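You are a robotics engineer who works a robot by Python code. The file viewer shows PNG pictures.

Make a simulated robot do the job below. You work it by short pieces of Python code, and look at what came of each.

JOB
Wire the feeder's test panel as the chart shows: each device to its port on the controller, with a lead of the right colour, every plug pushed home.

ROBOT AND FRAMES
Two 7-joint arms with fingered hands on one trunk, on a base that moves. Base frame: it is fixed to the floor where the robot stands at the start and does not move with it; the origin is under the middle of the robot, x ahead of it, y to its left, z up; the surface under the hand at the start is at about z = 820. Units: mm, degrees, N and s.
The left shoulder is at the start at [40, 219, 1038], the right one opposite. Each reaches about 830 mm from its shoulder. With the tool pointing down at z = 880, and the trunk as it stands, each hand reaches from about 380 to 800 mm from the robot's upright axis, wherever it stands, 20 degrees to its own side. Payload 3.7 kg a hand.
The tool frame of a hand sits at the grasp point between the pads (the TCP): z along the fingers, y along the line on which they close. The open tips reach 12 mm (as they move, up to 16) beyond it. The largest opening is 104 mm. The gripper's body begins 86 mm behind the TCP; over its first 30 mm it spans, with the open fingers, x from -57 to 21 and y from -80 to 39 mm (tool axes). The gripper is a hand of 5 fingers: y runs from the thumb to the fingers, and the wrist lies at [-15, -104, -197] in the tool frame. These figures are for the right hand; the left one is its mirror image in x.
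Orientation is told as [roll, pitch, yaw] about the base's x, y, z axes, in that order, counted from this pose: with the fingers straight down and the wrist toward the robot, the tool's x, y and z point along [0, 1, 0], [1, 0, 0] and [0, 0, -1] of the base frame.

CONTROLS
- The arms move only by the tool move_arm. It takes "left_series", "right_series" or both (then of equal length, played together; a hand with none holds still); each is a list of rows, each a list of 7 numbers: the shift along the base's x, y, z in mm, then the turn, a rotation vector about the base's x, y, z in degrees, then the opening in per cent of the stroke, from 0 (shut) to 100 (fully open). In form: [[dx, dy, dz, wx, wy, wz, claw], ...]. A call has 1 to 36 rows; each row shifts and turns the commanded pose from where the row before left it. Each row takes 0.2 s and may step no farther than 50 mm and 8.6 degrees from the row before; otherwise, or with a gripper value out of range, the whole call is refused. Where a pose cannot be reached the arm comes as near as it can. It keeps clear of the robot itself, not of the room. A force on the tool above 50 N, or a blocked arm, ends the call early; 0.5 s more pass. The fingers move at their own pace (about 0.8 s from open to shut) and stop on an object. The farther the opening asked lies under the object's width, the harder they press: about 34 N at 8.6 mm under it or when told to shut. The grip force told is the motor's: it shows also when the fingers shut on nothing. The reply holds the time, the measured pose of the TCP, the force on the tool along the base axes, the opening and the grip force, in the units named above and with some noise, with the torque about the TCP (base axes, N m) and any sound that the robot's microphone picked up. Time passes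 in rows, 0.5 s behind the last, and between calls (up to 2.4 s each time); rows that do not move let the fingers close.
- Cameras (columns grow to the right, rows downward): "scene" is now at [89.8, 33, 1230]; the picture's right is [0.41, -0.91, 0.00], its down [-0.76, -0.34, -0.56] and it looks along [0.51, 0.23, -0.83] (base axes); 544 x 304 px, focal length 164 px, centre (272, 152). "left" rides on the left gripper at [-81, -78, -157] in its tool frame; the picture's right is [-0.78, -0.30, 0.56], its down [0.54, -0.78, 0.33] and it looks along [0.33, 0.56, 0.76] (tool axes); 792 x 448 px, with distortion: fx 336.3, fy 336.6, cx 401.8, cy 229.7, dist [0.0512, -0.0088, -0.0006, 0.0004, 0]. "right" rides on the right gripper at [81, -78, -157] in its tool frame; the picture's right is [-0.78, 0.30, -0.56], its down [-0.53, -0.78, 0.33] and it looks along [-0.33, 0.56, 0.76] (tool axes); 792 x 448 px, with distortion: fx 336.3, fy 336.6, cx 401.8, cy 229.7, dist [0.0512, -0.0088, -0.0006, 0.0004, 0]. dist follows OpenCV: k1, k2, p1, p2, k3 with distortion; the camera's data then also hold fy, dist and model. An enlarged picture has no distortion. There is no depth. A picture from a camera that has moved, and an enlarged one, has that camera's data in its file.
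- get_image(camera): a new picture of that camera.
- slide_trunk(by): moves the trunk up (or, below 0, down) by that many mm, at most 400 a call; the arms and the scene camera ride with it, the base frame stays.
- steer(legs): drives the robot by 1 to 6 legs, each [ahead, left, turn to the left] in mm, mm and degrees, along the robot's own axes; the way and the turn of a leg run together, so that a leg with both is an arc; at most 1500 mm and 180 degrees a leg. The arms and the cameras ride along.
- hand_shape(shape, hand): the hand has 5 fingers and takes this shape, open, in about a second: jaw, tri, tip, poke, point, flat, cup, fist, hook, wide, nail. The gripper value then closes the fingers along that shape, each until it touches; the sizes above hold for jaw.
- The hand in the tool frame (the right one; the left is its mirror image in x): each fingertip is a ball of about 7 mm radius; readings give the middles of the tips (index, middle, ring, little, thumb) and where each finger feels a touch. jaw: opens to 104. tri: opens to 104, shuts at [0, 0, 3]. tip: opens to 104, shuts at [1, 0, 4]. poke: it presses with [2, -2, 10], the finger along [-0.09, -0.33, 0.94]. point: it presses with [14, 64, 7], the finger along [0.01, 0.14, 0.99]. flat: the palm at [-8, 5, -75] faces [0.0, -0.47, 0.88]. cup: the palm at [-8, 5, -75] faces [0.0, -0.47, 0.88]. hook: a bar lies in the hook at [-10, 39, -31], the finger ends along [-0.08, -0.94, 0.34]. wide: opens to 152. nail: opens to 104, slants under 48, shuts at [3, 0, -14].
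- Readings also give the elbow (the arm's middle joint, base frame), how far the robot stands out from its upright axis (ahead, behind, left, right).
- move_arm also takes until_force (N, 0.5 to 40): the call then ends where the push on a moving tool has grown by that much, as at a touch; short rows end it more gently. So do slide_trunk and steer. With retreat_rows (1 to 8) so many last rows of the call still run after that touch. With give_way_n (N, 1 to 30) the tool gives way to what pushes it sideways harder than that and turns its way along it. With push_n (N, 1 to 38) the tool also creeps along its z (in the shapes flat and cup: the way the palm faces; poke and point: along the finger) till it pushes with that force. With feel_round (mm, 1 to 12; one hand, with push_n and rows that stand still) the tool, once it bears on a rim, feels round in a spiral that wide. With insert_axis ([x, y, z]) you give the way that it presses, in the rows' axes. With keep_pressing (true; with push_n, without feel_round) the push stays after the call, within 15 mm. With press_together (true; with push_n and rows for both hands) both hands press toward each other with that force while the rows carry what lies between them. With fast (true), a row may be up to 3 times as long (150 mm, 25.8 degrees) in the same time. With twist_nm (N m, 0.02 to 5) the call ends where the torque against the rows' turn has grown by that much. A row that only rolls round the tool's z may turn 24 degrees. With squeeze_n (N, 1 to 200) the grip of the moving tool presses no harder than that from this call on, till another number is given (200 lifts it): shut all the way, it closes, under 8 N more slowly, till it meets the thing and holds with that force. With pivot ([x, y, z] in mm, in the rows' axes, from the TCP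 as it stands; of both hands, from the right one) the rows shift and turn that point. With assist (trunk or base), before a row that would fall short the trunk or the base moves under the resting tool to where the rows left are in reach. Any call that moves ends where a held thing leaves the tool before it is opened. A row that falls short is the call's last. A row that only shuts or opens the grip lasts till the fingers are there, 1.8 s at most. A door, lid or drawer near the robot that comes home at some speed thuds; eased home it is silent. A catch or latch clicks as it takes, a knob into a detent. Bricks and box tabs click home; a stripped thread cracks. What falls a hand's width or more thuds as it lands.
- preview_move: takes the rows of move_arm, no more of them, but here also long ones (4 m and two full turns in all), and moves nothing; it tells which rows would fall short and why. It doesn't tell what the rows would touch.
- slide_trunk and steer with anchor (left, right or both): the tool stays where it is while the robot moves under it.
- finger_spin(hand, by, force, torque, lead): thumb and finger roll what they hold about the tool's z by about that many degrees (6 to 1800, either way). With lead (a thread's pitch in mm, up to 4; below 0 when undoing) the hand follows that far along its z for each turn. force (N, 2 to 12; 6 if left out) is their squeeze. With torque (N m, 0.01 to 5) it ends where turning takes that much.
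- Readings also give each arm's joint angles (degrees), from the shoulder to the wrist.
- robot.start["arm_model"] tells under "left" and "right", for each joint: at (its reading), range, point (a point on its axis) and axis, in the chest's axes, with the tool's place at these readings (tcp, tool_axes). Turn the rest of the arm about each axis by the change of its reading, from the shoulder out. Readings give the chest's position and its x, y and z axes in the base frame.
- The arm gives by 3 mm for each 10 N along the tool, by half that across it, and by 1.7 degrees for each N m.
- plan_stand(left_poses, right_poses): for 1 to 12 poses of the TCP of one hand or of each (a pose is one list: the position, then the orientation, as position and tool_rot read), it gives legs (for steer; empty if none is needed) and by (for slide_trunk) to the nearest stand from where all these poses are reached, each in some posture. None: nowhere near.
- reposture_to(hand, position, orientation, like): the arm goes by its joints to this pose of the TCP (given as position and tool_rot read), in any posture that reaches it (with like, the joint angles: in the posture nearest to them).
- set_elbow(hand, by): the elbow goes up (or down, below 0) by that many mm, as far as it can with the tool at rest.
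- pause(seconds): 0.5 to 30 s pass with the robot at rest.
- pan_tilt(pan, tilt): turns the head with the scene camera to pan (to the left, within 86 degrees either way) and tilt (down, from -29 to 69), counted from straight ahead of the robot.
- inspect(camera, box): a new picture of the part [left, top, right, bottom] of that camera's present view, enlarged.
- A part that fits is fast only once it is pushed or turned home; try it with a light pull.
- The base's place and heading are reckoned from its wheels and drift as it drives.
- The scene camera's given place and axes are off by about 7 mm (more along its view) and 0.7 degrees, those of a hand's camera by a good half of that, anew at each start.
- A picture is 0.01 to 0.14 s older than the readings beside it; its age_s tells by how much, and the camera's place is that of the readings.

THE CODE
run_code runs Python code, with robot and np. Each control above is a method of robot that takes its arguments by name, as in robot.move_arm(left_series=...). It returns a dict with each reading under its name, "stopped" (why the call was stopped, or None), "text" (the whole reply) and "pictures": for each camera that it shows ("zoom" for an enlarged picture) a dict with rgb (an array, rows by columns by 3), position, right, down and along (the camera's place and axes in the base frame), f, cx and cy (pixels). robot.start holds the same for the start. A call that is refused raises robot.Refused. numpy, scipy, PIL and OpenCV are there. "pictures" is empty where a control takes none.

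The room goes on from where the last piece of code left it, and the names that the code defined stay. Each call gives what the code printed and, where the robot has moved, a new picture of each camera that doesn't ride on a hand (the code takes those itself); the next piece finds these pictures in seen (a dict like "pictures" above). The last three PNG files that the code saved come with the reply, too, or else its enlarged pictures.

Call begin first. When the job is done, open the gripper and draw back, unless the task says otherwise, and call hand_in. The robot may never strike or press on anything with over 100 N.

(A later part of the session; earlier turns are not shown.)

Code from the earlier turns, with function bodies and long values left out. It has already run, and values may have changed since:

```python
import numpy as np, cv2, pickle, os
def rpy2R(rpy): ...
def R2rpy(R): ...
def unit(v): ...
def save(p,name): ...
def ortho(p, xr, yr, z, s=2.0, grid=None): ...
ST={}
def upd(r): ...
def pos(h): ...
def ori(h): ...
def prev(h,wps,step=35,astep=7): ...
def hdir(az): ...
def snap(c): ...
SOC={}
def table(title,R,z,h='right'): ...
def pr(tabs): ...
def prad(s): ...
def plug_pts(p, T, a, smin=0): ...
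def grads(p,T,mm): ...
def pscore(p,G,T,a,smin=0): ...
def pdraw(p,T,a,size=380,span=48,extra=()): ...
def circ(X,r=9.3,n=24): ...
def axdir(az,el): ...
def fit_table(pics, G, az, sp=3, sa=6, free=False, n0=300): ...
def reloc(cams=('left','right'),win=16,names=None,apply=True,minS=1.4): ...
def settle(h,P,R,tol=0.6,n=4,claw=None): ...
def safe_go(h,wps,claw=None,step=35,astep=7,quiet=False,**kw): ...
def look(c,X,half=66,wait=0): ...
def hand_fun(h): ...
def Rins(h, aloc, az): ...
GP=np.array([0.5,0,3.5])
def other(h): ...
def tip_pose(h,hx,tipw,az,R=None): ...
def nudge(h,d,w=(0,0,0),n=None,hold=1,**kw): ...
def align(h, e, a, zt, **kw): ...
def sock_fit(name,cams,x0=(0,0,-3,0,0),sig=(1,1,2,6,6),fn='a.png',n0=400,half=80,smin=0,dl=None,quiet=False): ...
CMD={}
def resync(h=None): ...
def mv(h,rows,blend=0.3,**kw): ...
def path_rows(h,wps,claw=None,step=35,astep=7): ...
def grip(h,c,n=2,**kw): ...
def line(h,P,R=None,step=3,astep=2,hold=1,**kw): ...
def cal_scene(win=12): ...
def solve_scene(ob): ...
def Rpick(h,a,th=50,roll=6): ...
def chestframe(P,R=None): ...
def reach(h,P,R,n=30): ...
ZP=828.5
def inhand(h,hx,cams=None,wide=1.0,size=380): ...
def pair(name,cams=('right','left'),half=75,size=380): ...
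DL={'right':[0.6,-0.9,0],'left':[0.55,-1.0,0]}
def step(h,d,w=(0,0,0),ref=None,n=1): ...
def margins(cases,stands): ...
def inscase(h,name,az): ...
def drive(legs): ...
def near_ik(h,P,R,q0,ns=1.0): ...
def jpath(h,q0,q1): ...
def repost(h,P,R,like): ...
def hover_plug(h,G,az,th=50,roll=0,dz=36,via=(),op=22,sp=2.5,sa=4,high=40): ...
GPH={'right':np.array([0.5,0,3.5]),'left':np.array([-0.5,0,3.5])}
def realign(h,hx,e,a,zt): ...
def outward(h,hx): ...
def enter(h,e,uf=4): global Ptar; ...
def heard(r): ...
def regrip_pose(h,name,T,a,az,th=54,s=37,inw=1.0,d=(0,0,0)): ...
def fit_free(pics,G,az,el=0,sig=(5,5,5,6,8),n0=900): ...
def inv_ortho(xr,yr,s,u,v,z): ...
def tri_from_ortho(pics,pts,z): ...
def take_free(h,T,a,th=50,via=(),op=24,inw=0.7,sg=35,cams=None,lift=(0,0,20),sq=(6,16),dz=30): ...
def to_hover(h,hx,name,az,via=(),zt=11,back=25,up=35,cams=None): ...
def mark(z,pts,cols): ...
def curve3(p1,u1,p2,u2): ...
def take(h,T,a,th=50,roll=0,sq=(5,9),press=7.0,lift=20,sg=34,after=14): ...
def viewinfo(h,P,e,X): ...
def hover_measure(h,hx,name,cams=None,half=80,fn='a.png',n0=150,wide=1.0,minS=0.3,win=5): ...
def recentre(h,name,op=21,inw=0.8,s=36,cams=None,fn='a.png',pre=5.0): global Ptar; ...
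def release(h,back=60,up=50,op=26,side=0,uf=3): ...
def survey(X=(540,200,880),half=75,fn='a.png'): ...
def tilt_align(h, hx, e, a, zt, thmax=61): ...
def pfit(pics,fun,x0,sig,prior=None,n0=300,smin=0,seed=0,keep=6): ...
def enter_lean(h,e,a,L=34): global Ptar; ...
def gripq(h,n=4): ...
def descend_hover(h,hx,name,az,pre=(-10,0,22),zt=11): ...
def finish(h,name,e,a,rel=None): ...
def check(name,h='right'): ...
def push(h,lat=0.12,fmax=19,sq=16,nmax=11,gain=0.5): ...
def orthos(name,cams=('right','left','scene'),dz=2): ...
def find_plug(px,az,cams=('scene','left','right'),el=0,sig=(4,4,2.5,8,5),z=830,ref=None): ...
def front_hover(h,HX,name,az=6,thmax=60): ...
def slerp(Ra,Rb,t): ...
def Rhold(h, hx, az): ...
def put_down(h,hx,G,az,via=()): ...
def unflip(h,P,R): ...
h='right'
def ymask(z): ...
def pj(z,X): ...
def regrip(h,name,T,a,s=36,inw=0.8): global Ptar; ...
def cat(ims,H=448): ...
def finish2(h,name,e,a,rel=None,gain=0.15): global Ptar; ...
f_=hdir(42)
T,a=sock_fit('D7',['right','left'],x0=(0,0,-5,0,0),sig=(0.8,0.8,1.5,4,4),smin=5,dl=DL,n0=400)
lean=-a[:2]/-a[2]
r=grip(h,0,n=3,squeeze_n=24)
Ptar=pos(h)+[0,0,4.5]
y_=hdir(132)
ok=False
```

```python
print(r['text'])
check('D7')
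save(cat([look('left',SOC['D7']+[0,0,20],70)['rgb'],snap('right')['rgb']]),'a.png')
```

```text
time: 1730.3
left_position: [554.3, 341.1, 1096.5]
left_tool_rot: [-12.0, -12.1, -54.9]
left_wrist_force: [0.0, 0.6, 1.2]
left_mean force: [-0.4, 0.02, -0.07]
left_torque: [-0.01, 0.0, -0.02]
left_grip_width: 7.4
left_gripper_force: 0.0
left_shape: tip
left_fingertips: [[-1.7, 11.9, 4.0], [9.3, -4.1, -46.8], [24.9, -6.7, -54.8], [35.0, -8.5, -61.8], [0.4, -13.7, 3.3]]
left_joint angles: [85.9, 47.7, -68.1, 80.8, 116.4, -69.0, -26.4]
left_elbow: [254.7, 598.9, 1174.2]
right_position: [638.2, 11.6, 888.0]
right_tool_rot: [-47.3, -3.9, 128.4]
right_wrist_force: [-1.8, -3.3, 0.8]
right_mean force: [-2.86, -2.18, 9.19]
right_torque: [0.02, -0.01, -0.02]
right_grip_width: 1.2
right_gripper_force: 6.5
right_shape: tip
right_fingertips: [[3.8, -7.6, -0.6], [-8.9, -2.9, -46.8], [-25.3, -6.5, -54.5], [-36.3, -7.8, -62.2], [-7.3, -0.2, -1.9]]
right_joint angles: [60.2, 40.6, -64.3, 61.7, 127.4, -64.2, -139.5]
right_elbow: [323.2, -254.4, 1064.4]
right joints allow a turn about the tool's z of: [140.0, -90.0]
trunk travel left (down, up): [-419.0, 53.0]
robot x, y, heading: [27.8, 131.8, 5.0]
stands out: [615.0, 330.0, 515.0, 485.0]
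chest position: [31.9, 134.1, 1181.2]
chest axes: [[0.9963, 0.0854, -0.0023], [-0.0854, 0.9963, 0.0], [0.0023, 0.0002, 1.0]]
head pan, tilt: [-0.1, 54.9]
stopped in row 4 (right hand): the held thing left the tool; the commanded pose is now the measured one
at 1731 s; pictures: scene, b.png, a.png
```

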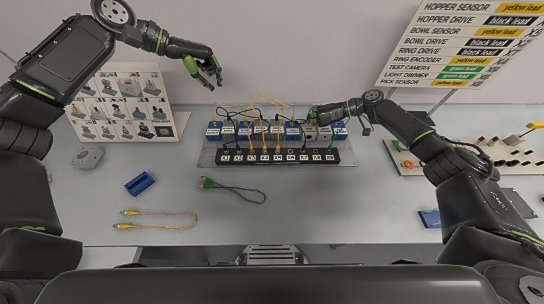

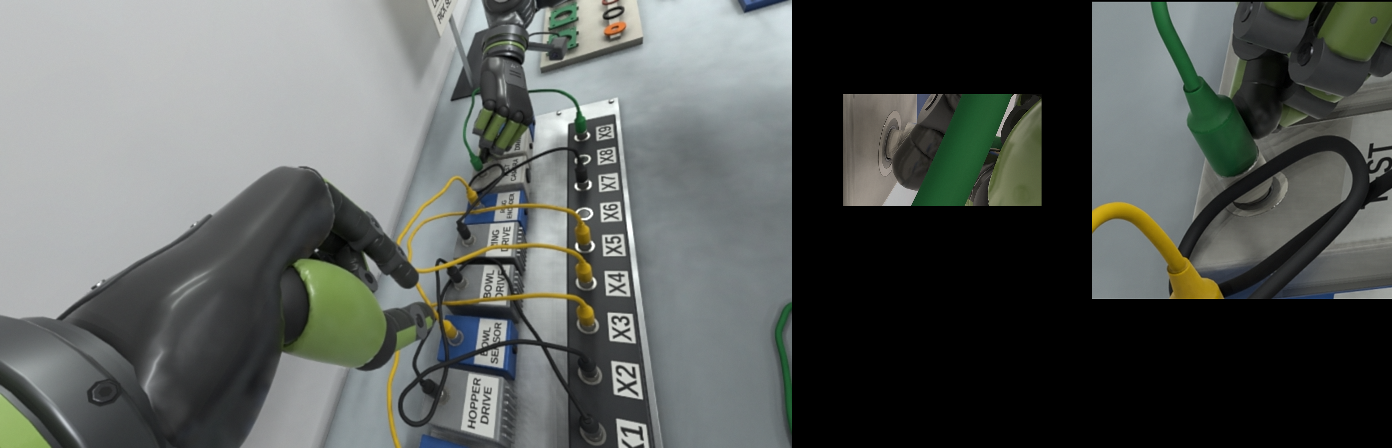

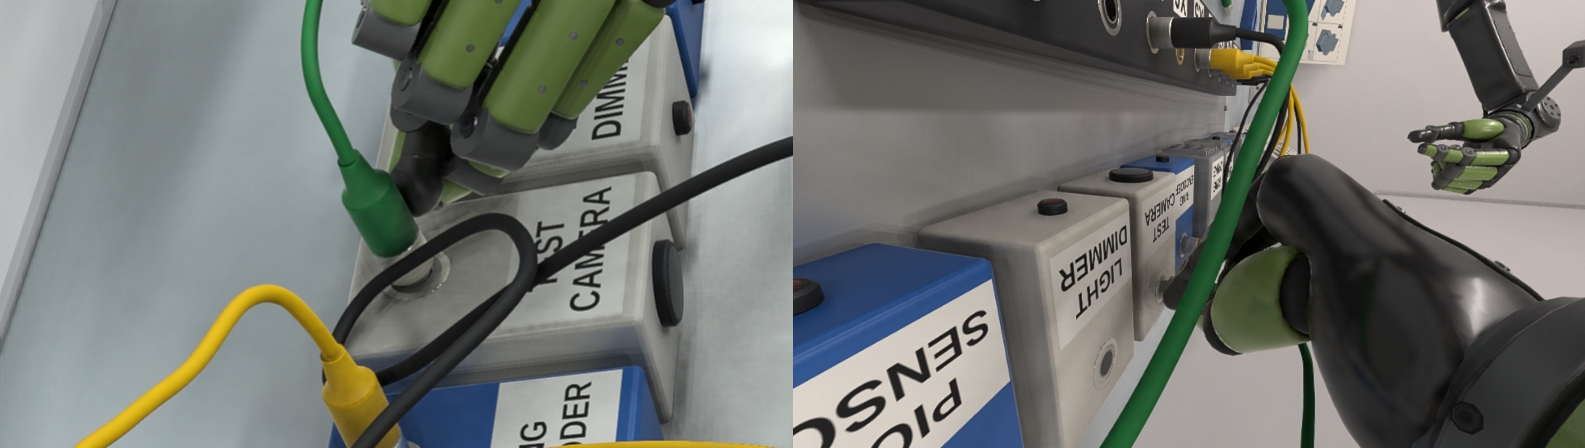

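```python
resync(h)
R=tip_pose(h,np.array([0.5,0,3.5,49,0]),SOC['D7'],42)[1]; print(R2rpy(R),R2rpy(ori(h)))
line(h,pos(h)-8*f_+[0,0,6],step=3,hold=0)
grip(h,24)
line(h,CMD[h][0]+[0,0,10],R,step=3,hold=1)
upd(robot.pause(seconds=0.5))
T,a=sock_fit('D7',['right','left'],x0=(0,0,-4,8,8),sig=(0.8,0.8,1.5,7,7),smin=5,dl=DL,n0=800)
print('G in tool',ori(h).T@(T-36*a-pos(h)),ST[h+'_fingertips'])
```

```text
[-49.   0. 132.] [-47.2  -3.8 128.3]
  tip-socket [-0.82 -0.7  -6.63] lean x,y [-0.49  3.57] score 105
G in tool [-10.6    4.75  16.91] [[0.2, 18.8, 3.6], [-8.6, -3.4, -46.6], [-24.9, -6.7, -55.4], [-36.3, -7.8, -62.0], [0.2, -20.5, 2.6]]
at 1736 s; pictures: scene, a.png
```

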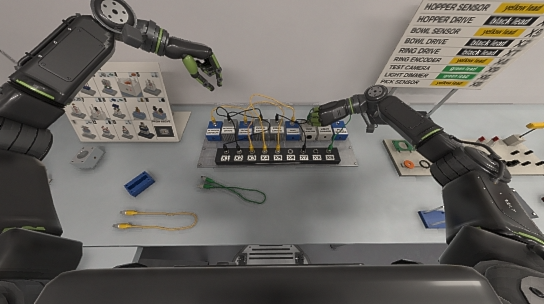

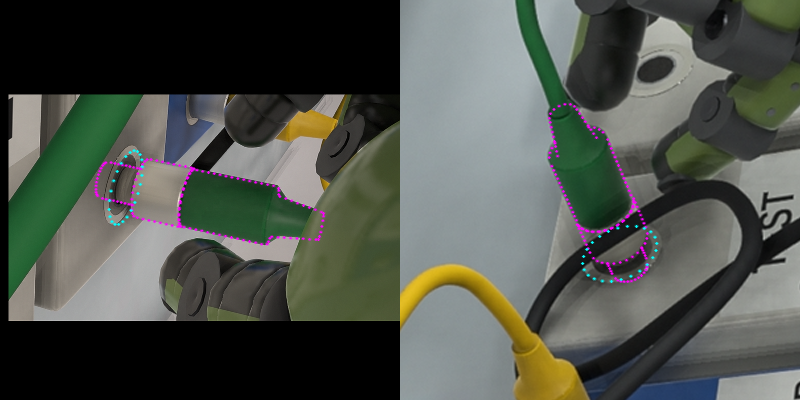

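```python
R=ori(h); G=T-36*a; P=G-R@GPH[h]
line(h,P-5*f_,CMD[h][1],step=3,hold=0); line(h,P,CMD[h][1],step=2.5,hold=1); upd(robot.pause(seconds=0.5))
def outw(h,T,a,s=36):
    R=ori(h); ft=np.array(ST[h+'_fingertips']); mid=pos(h)+R@(0.5*(ft[0]+ft[4])); f=R[:,2].copy(); f[2]=0; f=unit(f); y=np.cross([0,0,1.],f)
    ss=((T-mid)@a); C=T-ss*a; return 'held at %.1f outward %.1f side %.1f'%(ss,(C-mid)@f,(C-mid)@y)
T,a=sock_fit('D7',['right','left'],x0=(0,0,-6,0,3),sig=(0.8,0.8,1.5,3,3),smin=5,dl=DL,n0=500); print(outw(h,T,a))
regrip(h,'D7',T,a,inw=0.8)
upd(robot.pause(seconds=0.5))
T,a=sock_fit('D7',['right','left'],x0=(0,0,-6,0,0),sig=(0.8,0.8,1.5,4,4),smin=5,dl=DL,n0=400); print(outw(h,T,a)); gripq(h,3)
```

```text
tip-socket [-0.47 -0.41 -4.86] lean x,y [-0.91  3.77] score 99
held at 35.1 outward 0.5 side 1.6
  regrip shift f 1.2 y 0.8 z 1.2
  closed 4.1 15.8 [[2.4, 6.3, 2.7], None, None, None, [1.0, -9.8, 1.7]] [-0.4, 0.6, 0.86]
  straightened [-0.21, 1.46, 0.91]
  tip-socket [-0.21 -1.42 -7.11] lean x,y [-1.18 -1.66] score 93
held at 37.5 outward -4.3 side 0.3
  contacts [2.13 5.23 3.83] [ 0.53 -8.8   1.97] span 14.2 gf 15.7
at 1745 s; pictures: scene, a.png
```

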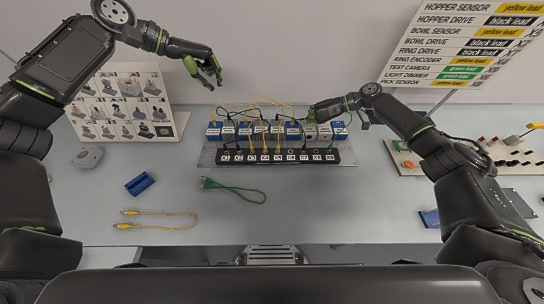

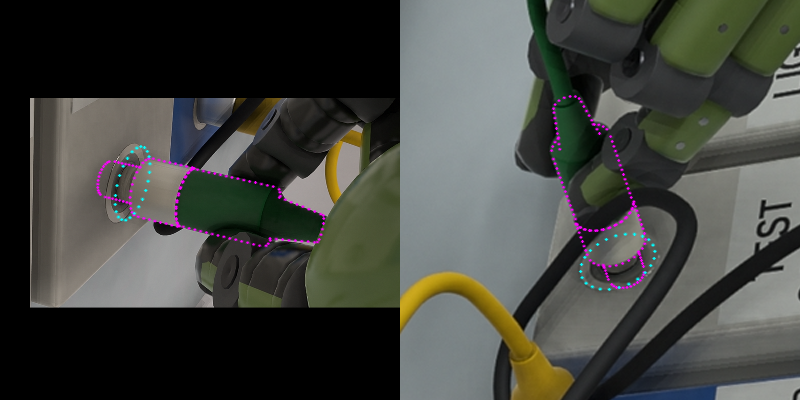

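```python
def cnorm(h,n=3):
    C=[]
    for k in range(n):
        r=upd(robot.pause(seconds=0.5)); t=r.get(h+'_touch'); ft=np.array(r[h+'_fingertips'])
        if t and t[0] and t[4]: C.append([np.array(t[0])-ft[0],np.array(t[4])-ft[4]])
    C=np.mean(C,0); R=ori(h); f=R[:,2].copy(); f[2]=0; f=unit(f); g=R.T@f; u=R.T@np.array([0,0,1.])
    print('  contact offsets outward',(C@g).round(1),'up',(C@u).round(1)); return (C@g).mean()
cnorm(h,4)
Ptar=pos(h)+[0,0,4.5]
ok=push(h,lat=0.1,gain=0.3,sq=18,nmax=8,fmax=16.5); print(ok, ST.get(h+'_touch'))
if ok: release(h,back=60,up=50,op=23)
check('D7')
```

```text
contact offsets outward [-1.  -1.1] up [-0.6  0.2]
  push -4.1:3.3(0.5,0.3) -4.6:6.6(1.6,-0.3) -6.0:8.7(1.7,-0.6) -7.3:9.8(1.6,0.4) -8.3:11.5(2.2,0.8) -8.2:12.5(1.0,1.5) -13.0:10.2(1.8,0.5) ['heard: snap'] | w 3.1 
True [[1.6, 6.1, 4.3], None, None, None, [-1.1, -7.4, 0.7]]
  seat force [-0.76, 1.9, 10.91] unloaded [-0.3, 1.33, 1.07] 
  clear [0.1, -0.1, 0.0]
at 1761 s; pictures: scene, b.png
```

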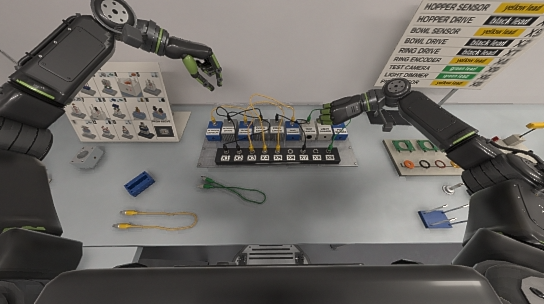

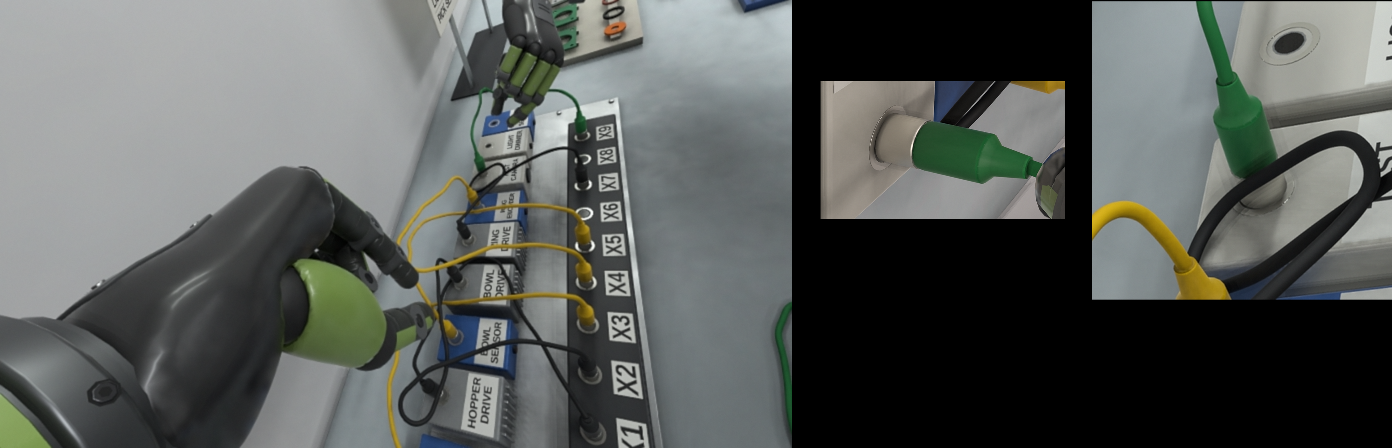

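```python
r=line(h,CMD[h][0]+[-40,-10,120],step=8,hold=0,until_force=3); print(r['stopped'],pos(h))
safe_go(h,[(np.array([450,-20,1080.]),rpy2R([-25,0,90]))],step=25,quiet=True)
pl,pr_,zs=survey((590,-20,900),60)
zs2=look('scene',[330,380,825],80)
save(cat([ortho(zs2,(150,500),(80,700),823,1.6,50)],560),'c.png')
```

```text
None [ 561.3  -26.  1068. ]
at 1769 s; pictures: scene, a.png, b.png, c.png
```

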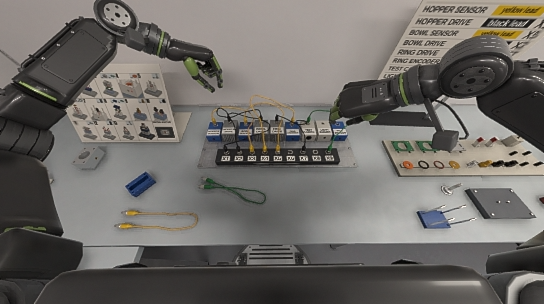

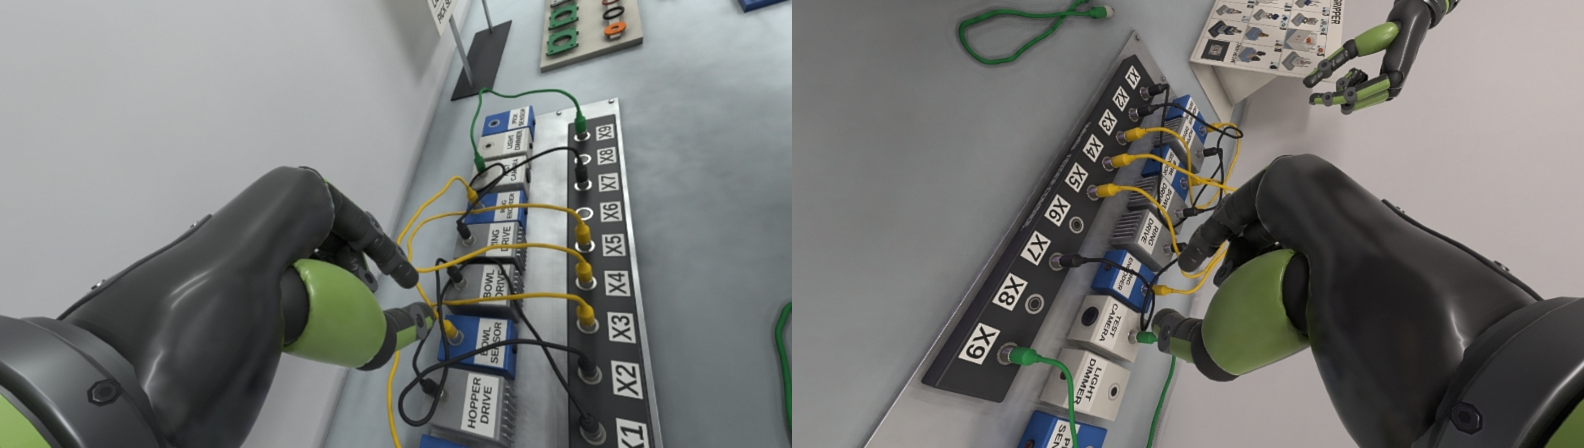

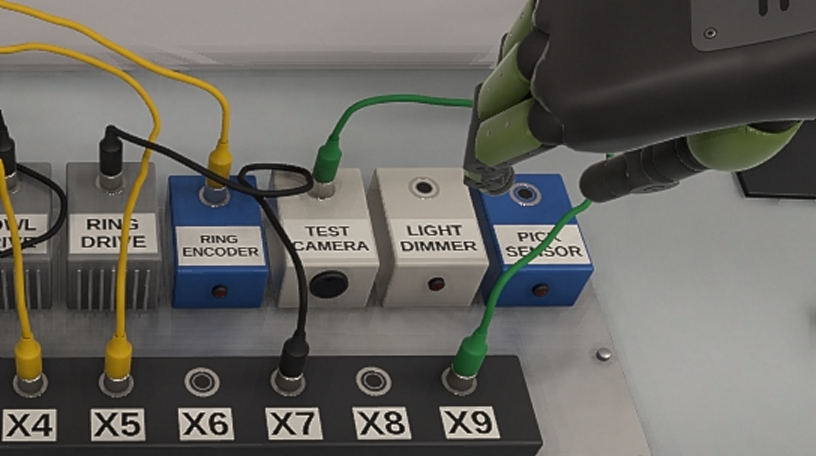

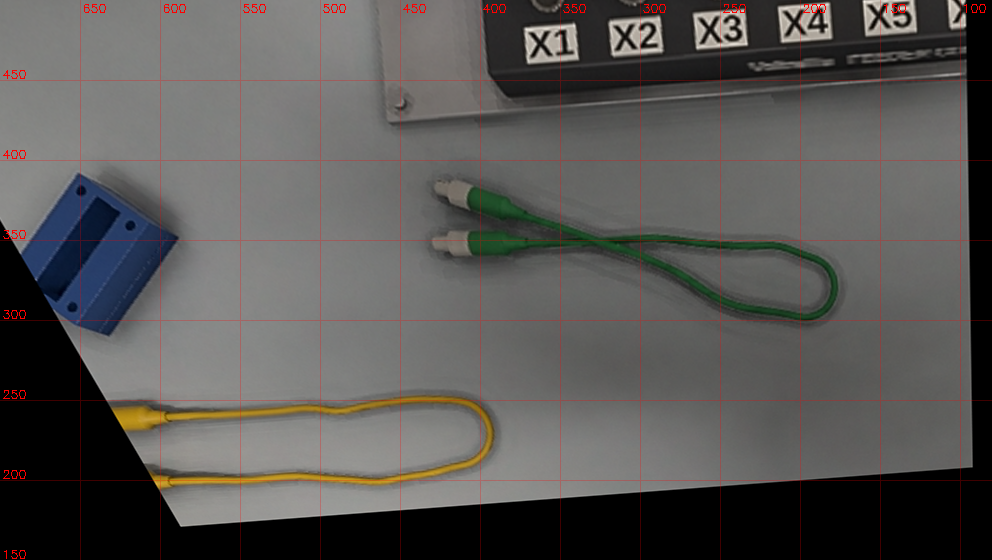

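```python
cases=[('g front',h,np.array([335,394,831.]),Rpick(h,hdir(95),50,0)),('g rear',h,np.array([385,393,831.]),Rpick(h,hdir(70),50,0)),
('y rear',h,np.array([240,620,831.]),Rpick(h,hdir(90),50,0)),('y front',h,np.array([200,620,831.]),Rpick(h,hdir(90),50,0)),
('X6',h,)+tip_pose(h,np.array([0.5,0,3.5,50,0]),SOC['X6'],6),('X8',h,)+tip_pose(h,np.array([0.5,0,3.5,50,0]),SOC['X8'],6)]
margins(cases,[(0,0,0),(-80,0,0),(-80,100,0),(-150,110,0)])
z1=look('scene',[350,350,825],22)
save(cv2.resize(z1['rgb'],None,fx=1.6,fy=1.6,interpolation=cv2.INTER_CUBIC),'a.png')
```

```text
stand (ahead,left,up)           (0, 0, 0)    (-80, 0, 0)  (-80, 100, 0) (-150, 110, 0)
g front                           0 (j4 99)        0 (j4 88)        0 (j4 105)       40 (j4 93)
g rear                            2 (j4 88)        5 (j4 77)        4 (j4 97)        4 (j4 86)
y rear                                  -              -              -              -
y front                                 -              -              -              -
X6                               21 (j4 122)       37 (j4 106)       38 (j4 105)       56 (j4 87)
X8                               22 (j4 121)       38 (j4 105)       45 (j4 98)       62 (j4 79)
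at 1769 s; pictures: a.png
```

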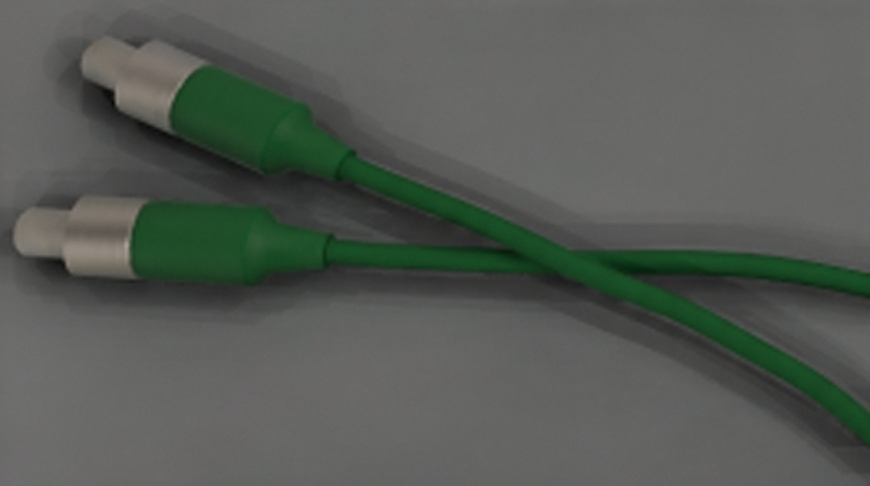

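```python
safe_go('left',[(np.array([560,400,1120.]),rpy2R([-12,-12,-55]))],step=30,quiet=True)
drive([[-125,65,0]])
IM=reloc(cams=('left','right'),win=9)
ob,_=cal_scene(win=9); solve_scene(ob)
print(pos(h),pos('left'),ST[h+'_joint angles'])
zs2=look('scene',[320,300,825],75)
save(ortho(zs2,(150,500),(50,650),823,1.6,50),'c.png')
for yaw in (10,25,40):
    Rk=rpy2R([0,0,yaw]); print(yaw,prev(h,[(np.array([330,150,1000.]),Rk),(np.array([325,215,900.]),Rk),(np.array([325,215,831.]),Rk),(np.array([325,-120,831.]),Rk)],30,7)['text'].split('\n')[0][:200])
```

```text
drive None [-100.7, 179.6, 4.7] []
left [ 1.35 -3.14  0.  ] 14
right [ 2.68 -2.08  0.  ] 9
reloc [ 1.72 -2.62 -0.08] n 18 res 0.8110958865240354
scene cal [ 1.3  -8.4  -7.15 -0.56  0.41  0.4 ] 13 0.12130397785294697
[ 322.3   32.  1080.7] [ 429.6  449.4 1120.3] [83.8, 71.0, -65.3, 127.8, 98.5, -62.2, -35.8]
10 every row is in reach
25 every row is in reach
40 every row is in reach
at 1773 s; pictures: scene, c.png
```

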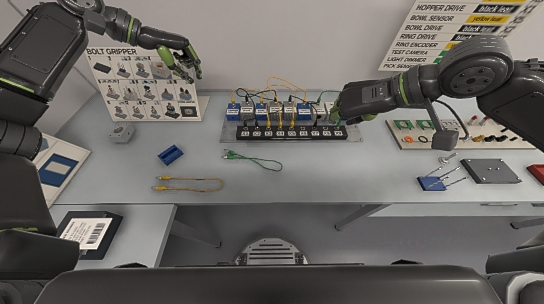

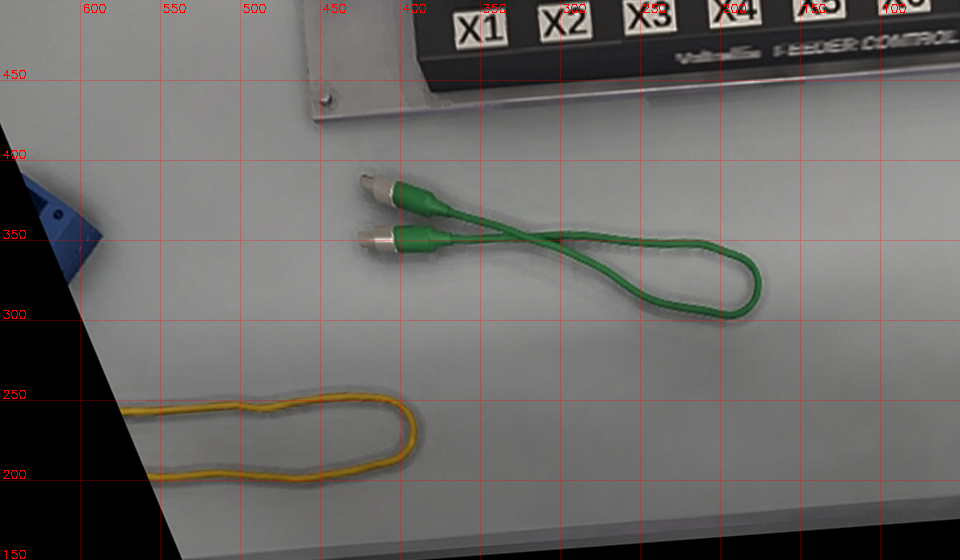

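```python
Rk=rpy2R([0,0,20])
safe_go(h,[(np.array([330,150,1000.]),Rk),(np.array([326,205,875.]),Rk)],claw=6,step=30,quiet=True)
zz=look(h,[326,205,822],110,wait=0.5)
o=ortho(zz,(270,380),(140,280),822,3,20)
save(o,'a.png'); print(pos(h),ST[h+'_fingertips'])
```

```text
[324.5 208.6 874.9] [[0.8, 10.1, 4.9], [-8.9, -4.4, -46.8], [-25.1, -7.1, -54.4], [-36.8, -7.8, -61.8], [0.1, -10.7, 2.3]]
at 1777 s; pictures: scene, a.png
```

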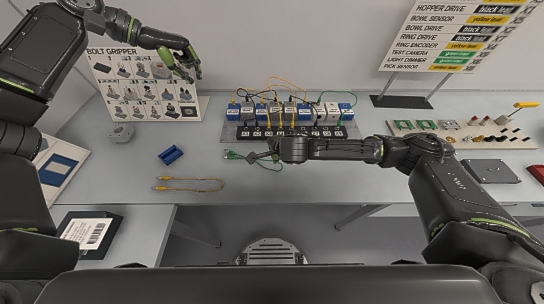

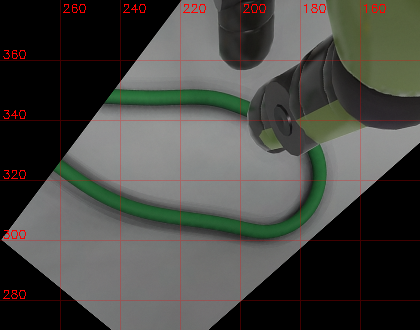

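```python
line(h,[325,204,842],Rk,step=6,hold=0)
r=line(h,[325,204,826],Rk,step=2,hold=0,until_force=2); zt=pos(h)[2]; print('touch',pos(h),r['stopped'] is not None,r.get(h+'_touch'))
zd=zt+0.8
line(h,[325,204,zd],Rk,step=2,hold=1)
r=line(h,[315,110,zd],Rk,step=10,hold=0); print(pos(h),r[h+'_wrist_force'])
zs2=look('scene',[320,200,825],75); o1=ortho(zs2,(200,480),(-200,450),823,1.2,50)
r=line(h,[312,30,zd],Rk,step=10,hold=0); print(pos(h),r[h+'_wrist_force'])
r=line(h,[345,-130,zd],Rk,step=10,hold=1); print(pos(h),r[h+'_wrist_force'])
line(h,[343,-120,zd+3],Rk,step=5,hold=0); line(h,[343,-120,zd+40],Rk,step=8,hold=0); line(h,[343,-140,zd+130],Rk,step=25,hold=1)
upd(robot.pause(seconds=0.5))
zs2=look('scene',[320,50,825],75); o2=ortho(zs2,(200,480),(-200,450),823,1.2,50)
save(np.concatenate([o1,o2],0),'a.png')
```

```text
touch [325.1 204.4 833.1] True [[4.4, 12.7, 12.7], None, None, None, None]
[314.2 109.6 833.9] [-0.4, 0.5, -0.4]
[312.2  31.  834. ] [-0.3, 2.3, 4.9]
[ 345.  -131.4  833.9] [-0.6, 1.1, 3.4]
at 1794 s; pictures: scene, a.png
```

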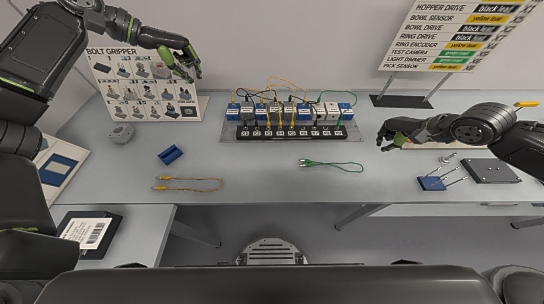

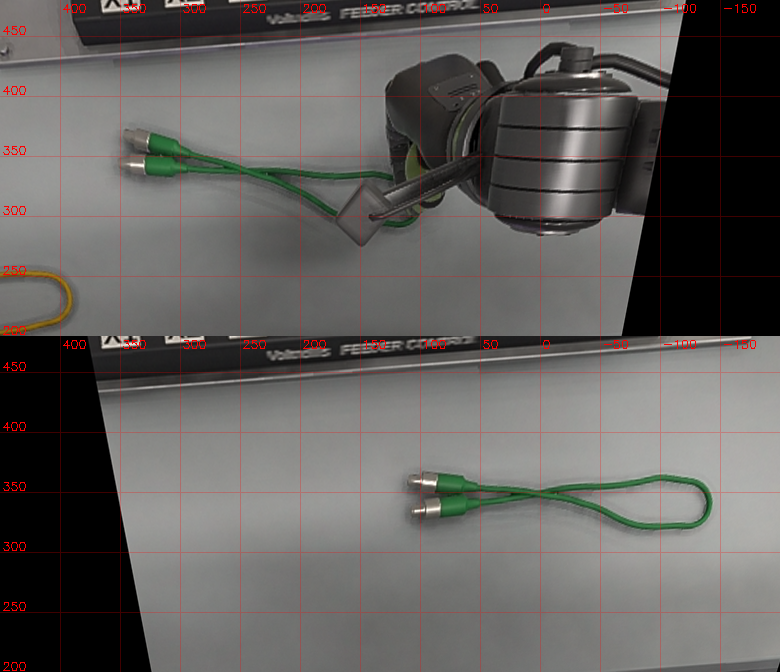

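```python
Rk=rpy2R([0,0,80])
safe_go(h,[(np.array([345,0,960.]),rpy2R([0,0,50])),(np.array([345,75,885.]),Rk)],claw=1,step=30,quiet=True)
zz=look(h,[345,80,828],110,wait=0.5)
T1,a1,x1,s1=fit_table([zz],np.array([354,78,ZP]),85,sp=2.5,sa=4); T2,a2,x2,s2=fit_table([zz],np.array([335,74,ZP]),100,sp=2.5,sa=4)
print(x1,s1,T1,x2,s2,T2,ST[h+'_fingertips'])
save(cat([ortho(zz,(290,400),(0,140),ZP,3,20),pdraw(zz,T1,a1,330),pdraw(zz,T2,a2,330)],330),'a.png')
```

```text
[353.51  75.64  83.28] 56.91859441095363 [357.37 108.41 828.5 ] [335.5   73.62  97.6 ] 58.61340611462463 [331.13 106.33 828.5 ] [[1.7, 1.9, 3.9], [-9.8, -2.1, -58.9], [-24.8, -5.6, -64.4], [-37.5, -5.3, -70.1], [-2.5, -6.4, 2.3]]
at 1798 s; pictures: scene, a.png
```

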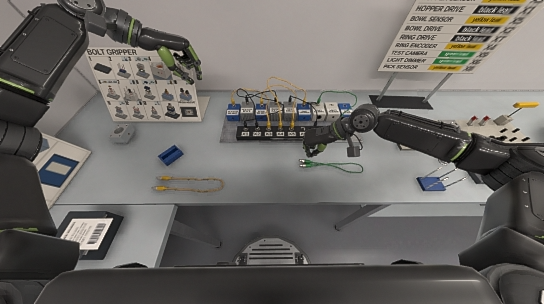

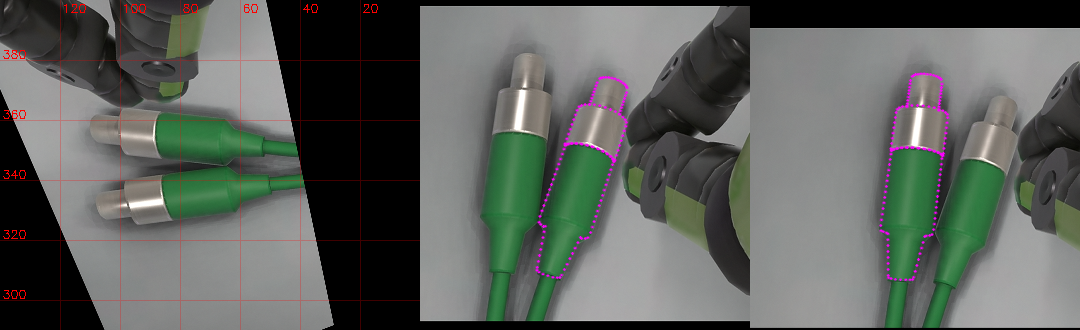

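```python
grip(h,10); r=grip(h,4); print(r[h+'_fingertips'][0],r[h+'_fingertips'][4])
Rk=rpy2R([0,0,90])
line(h,[344.3,115,850],Rk,step=8,hold=0)
r=line(h,[344.3,115,834.5],Rk,step=2.5,hold=0,until_force=2); print(pos(h),r['stopped'])
r=line(h,[332,110,834.5],Rk,step=3,hold=0,until_force=4); print(pos(h),r['stopped'])
r=line(h,[326,90,834.5],Rk,step=3,hold=0,until_force=4); print(pos(h),r['stopped'])
r=line(h,[312,78,834.5],Rk,step=3,hold=0,until_force=4); print(pos(h),r['stopped'])
line(h,[318,80,850],Rk,step=5,hold=0); line(h,[345,85,895],Rk,step=10,hold=1)
zz=look(h,[335,70,828],130,wait=0.5)
save(cat([ortho(zz,(270,400),(-20,140),ZP,3,20),look('scene',[335,60,828],30)['rgb']],390),'a.png')
```

```text
[1.1, 7.6, 4.1] [-1.7, -10.6, 3.2]
[344.1 115.  833.2] None
[332.6 110.4 835. ] None
[326.5  89.6 834.7] None
[313.8  78.9 834.9] None
at 1814 s; pictures: scene, a.png
```

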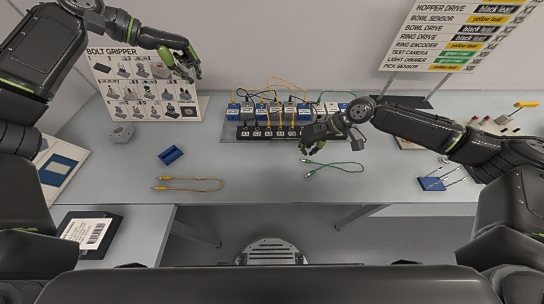

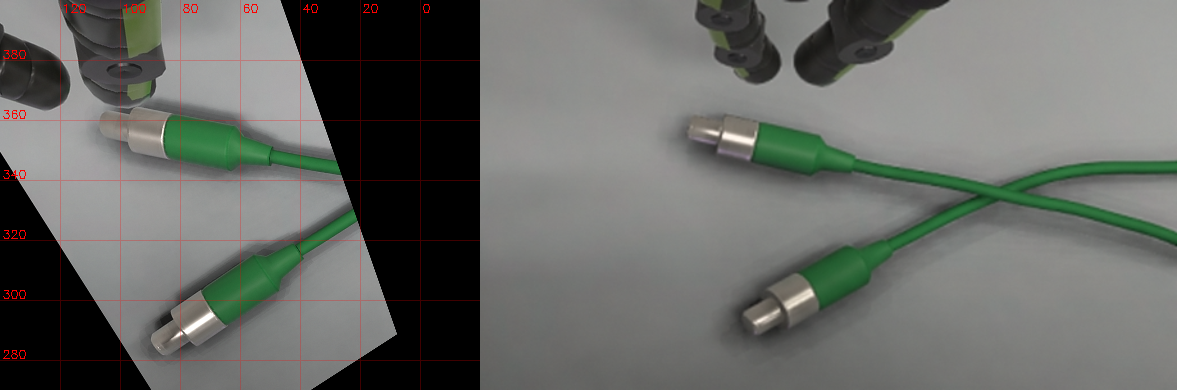

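```python
T,a,im=hover_plug('right',[353,72],82,sp=3,high=50,via=[(np.array([345,40,950.]),rpy2R([20,0,40]))])
Rp=Rpick(h,a,50,0); Pg=T-34*a-Rp@GP
print(prev(h,[(Pg+[0,0,-5],Rp)],5,3)['text'][:200])
save(im,'a.png')
```

```text
plug [353.05  72.43  78.37] score 55 q [45.7, 66.6, -79.2, 126.5, 12.2, -39.1, 115.4] elbow [87.2, -304.4, 1088.1]
every row is in reach
right fingertips at the last pose, as now bent (base frame): [[372.0, 67.0, 822.0], [342.0, 33.0, 856.0], [336.0, 16.0, 851.0], [332.0, 3.0, 849.0], [335.0, 74.0, 823.0]]
at 1819 s; pictures: scene, a.png
```

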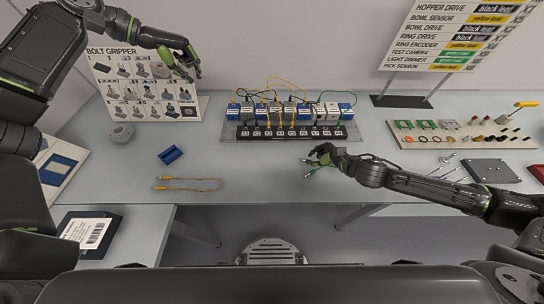

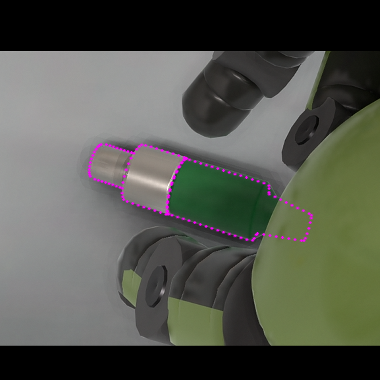

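```python
safe_go('left',[(np.array([440,310,1075.]),rpy2R([-15,-8,-55]))],step=30,quiet=True)
ok=take('right',T,a,after=20)
print(ok)
gripq('right',3)
HX,ims=inhand('right',[0,0.3,5,50,0],cams=['right'])
save(cat([ims[0],snap('left')['rgb']],380),'a.png')
P,R=tip_pose(h,HX,SOC['X6']+[-55,0,60],6)
Rs=ori(h); Ps=pos(h)
wps=[(Ps+[5,-5,70],Rs),(np.array([385,60,975.]),slerp(Rs,R,0.5)),(P,R)]
print(prev(h,wps,20,6)['text'][:400])
```

```text
touch at [351.8  68.8 832.7] rel [-0.52 -0.07  1.84] True rot err [-0.08  0.12 -0.17]
pressed [ 2.28 -1.97 -0.76] F 6.8 [[-4.3, 13.4, 9.7], None, None, None, [-2.9, -14.8, 9.6]]
closed 5 14.1 5.3 [[-2.1, 9.3, 7.1], None, None, None, [-0.7, -10.5, 5.7]] [0.19, 0.13, 5.84]
closed 9 12.9 9.1 [[-0.6, 7.9, 6.0], None, None, None, [1.3, -8.9, 3.6]] [0.1, -0.19, 6.31]
lifted 10.6 3.4 [1.0, 12.1, 4.3] [0.6, -12.9, 3.7] 
firm 9.0 8.8 [[1.2, 6.5, 4.3], None, None, None, [0.7, -6.5, 3.2]]
True
  contacts [1.23 7.1  4.13] [ 0.57 -6.63  2.87] span 13.8 gf 9.5
in hand [ 0.12  1.11  5.63 49.87 -2.72] score 45 outward 1.8 held at 34.7 w 8.4 gf 9.0
every row is in reach
right fingertips at the last pose, as now bent (base frame): [[447.0, 103.0, 951.0], [406.0, 84.0, 997.0], [412.0, 82.0, 1014.0], [416.0, 81.0, 1027.0], [448.0, 79.0, 950.0]]
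at 1835 s; pictures: scene, a.png
```

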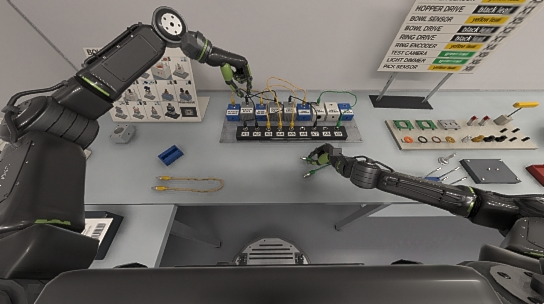

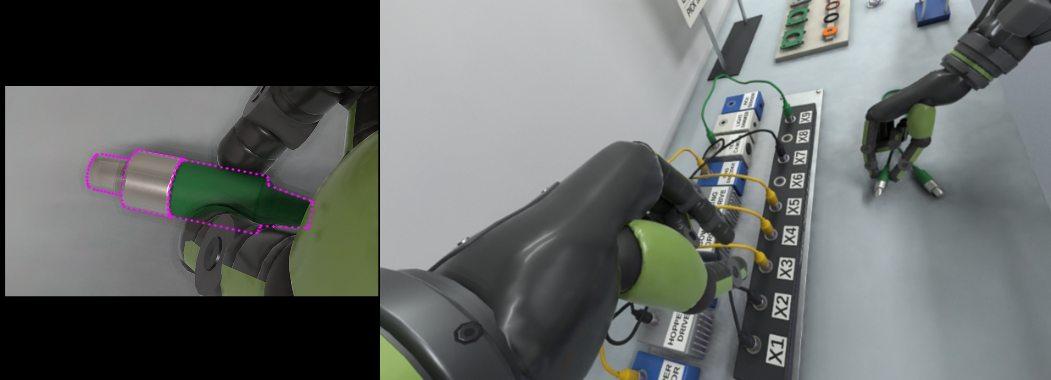

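```python
safe_go(h,wps,step=18,astep=6)
HX,ims=inhand(h,HX,cams=['right','left'],wide=1.6)
pl,pr_,zs=survey((420,40,860),65)
save(cat(ims,380),'c.png')
```

```text
right t 1840.3 P [444.9, 91.4, 952.7] rpy [-49.6, -2.2, 93.9] F [-0.3, 0.3, -1.2] T [0.01, -0.01, 0.0] w 9.6 gf 9.1 q [95.7, 55.8, -116.2, 114.5, 30.0, -15.7, -1.0] 
   > right_touch: [[0.8, 6.3, 4.4], -, -, -, [1.5, -7.7, 2.6]]
   > right joints allow a turn about the tool's z of: [160.0, -20.0]
   elbow [172.3, -262.8, 1196.4]
in hand [-0.16 -1.83  6.49 52.63 -0.9 ] score 82 outward 2.6 held at 35.0 w 9.6 gf 8.8
at 1842 s; pictures: scene, a.png, b.png, c.png
```

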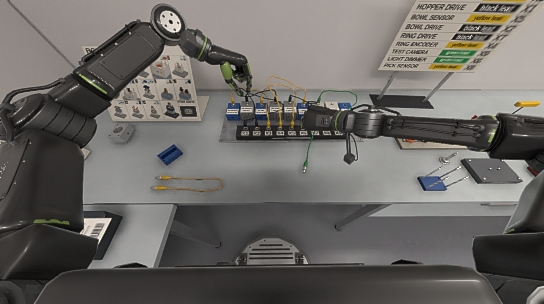

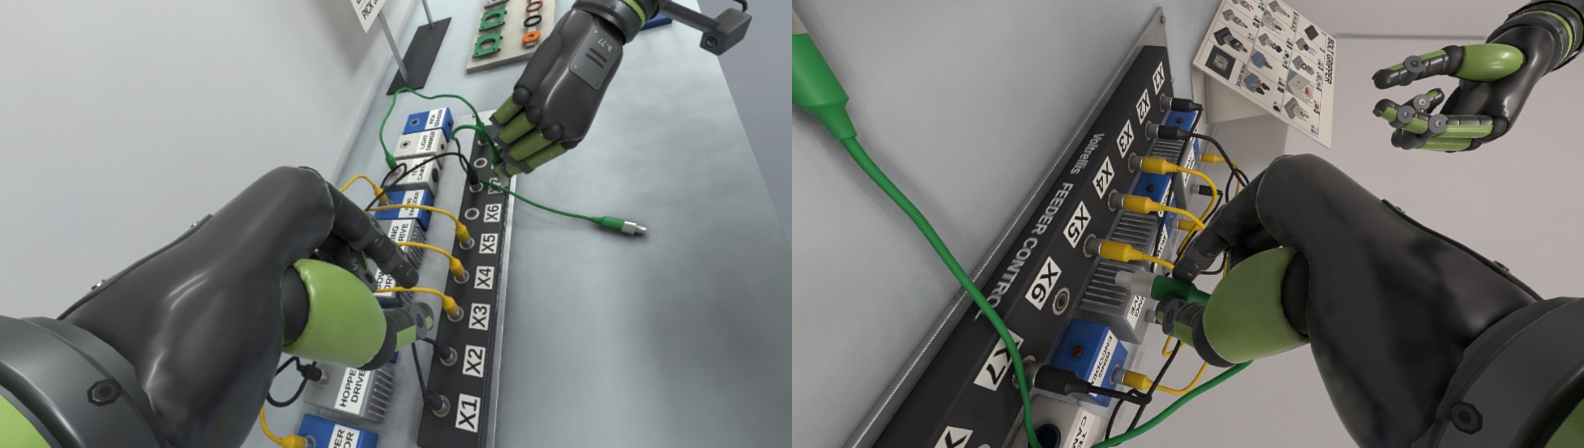

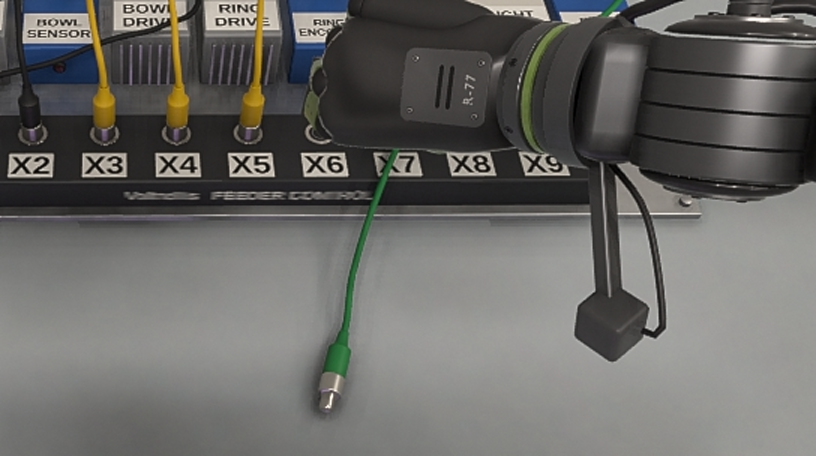

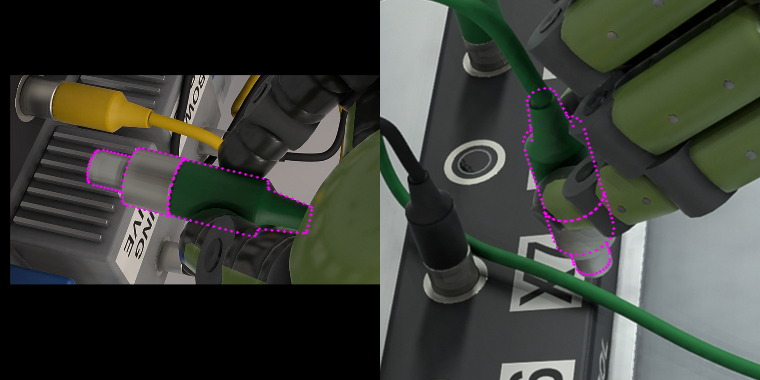

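```python
r=upd(robot.set_elbow(hand=h,by=-110)); print(r[h+'_joint angles'],r[h+'_elbow'],r['stopped']); upd(robot.pause(seconds=0.5)); resync(h)
HX,e,a=front_hover(h,HX,'X6')
save(np.concatenate(orthos('X6'),1),'b.png'); print(ST[h+'_joint angles'])
```

```text
[57.3, 56.8, -68.6, 114.6, 55.1, -31.7, -42.3] [143.8, -274.4, 1089.9] None
  ring right 3.90 [-0.1  -1.36]  ring left 3.68 [-0.8   0.25]
  hx [-0.15 -2.45  6.41 51.58  0.84] score 91 tip-socket [ 0.55  2.69 10.81] axis [ 0.01  0.04 -1.  ]
  outward 3.2 held at 34.5
[58.7, 50.0, -75.0, 98.7, 62.2, -22.2, -56.7]
at 1849 s; pictures: scene, a.png, b.png
```

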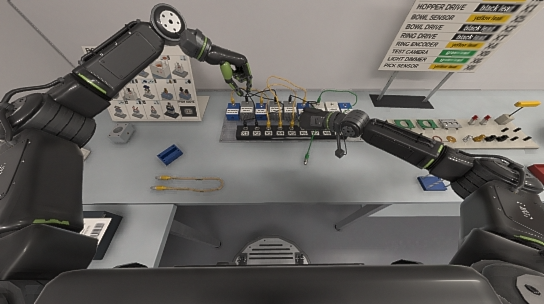

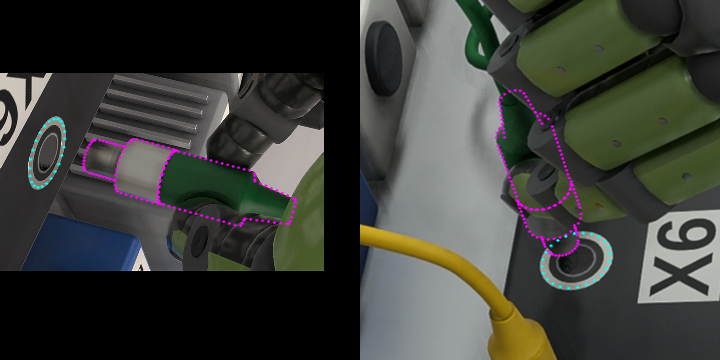

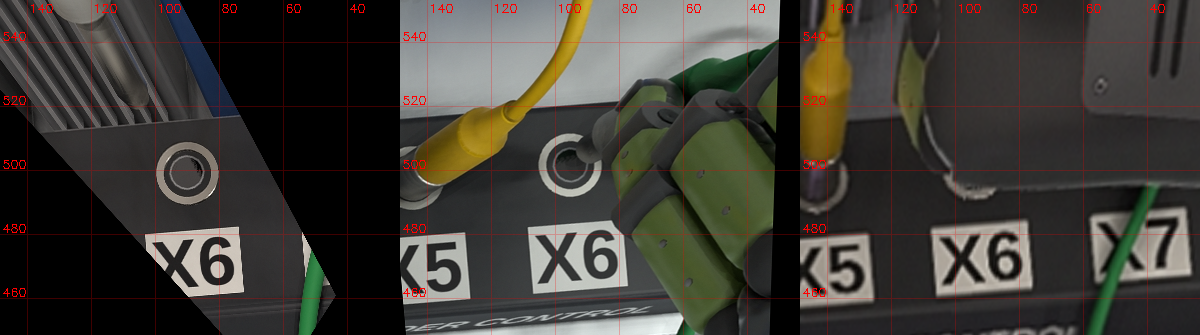

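```python
safe_go('left',[(np.array([495,345,1070.]),rpy2R([-15,-8,-55]))],step=30,quiet=True)
line(h,CMD[h][0]-e*[1,1,0],step=2,hold=1)
HX,e,a=hover_measure(h,HX,'X6',wide=1.2); print(outward(h,HX))
```

```text
ring right 3.76 [-2.44 -1.99]  ring left 4.83 [-0.16 -2.14]
  hx [ 2.46 -3.1   5.16 53.14  1.23] score 85 tip-socket [-0.05  0.97 10.7 ] axis [-0.02  0.04 -1.  ]
(np.float64(0.7148404866115128), np.float64(35.7380951224282))
at 1851 s; pictures: scene, a.png
```

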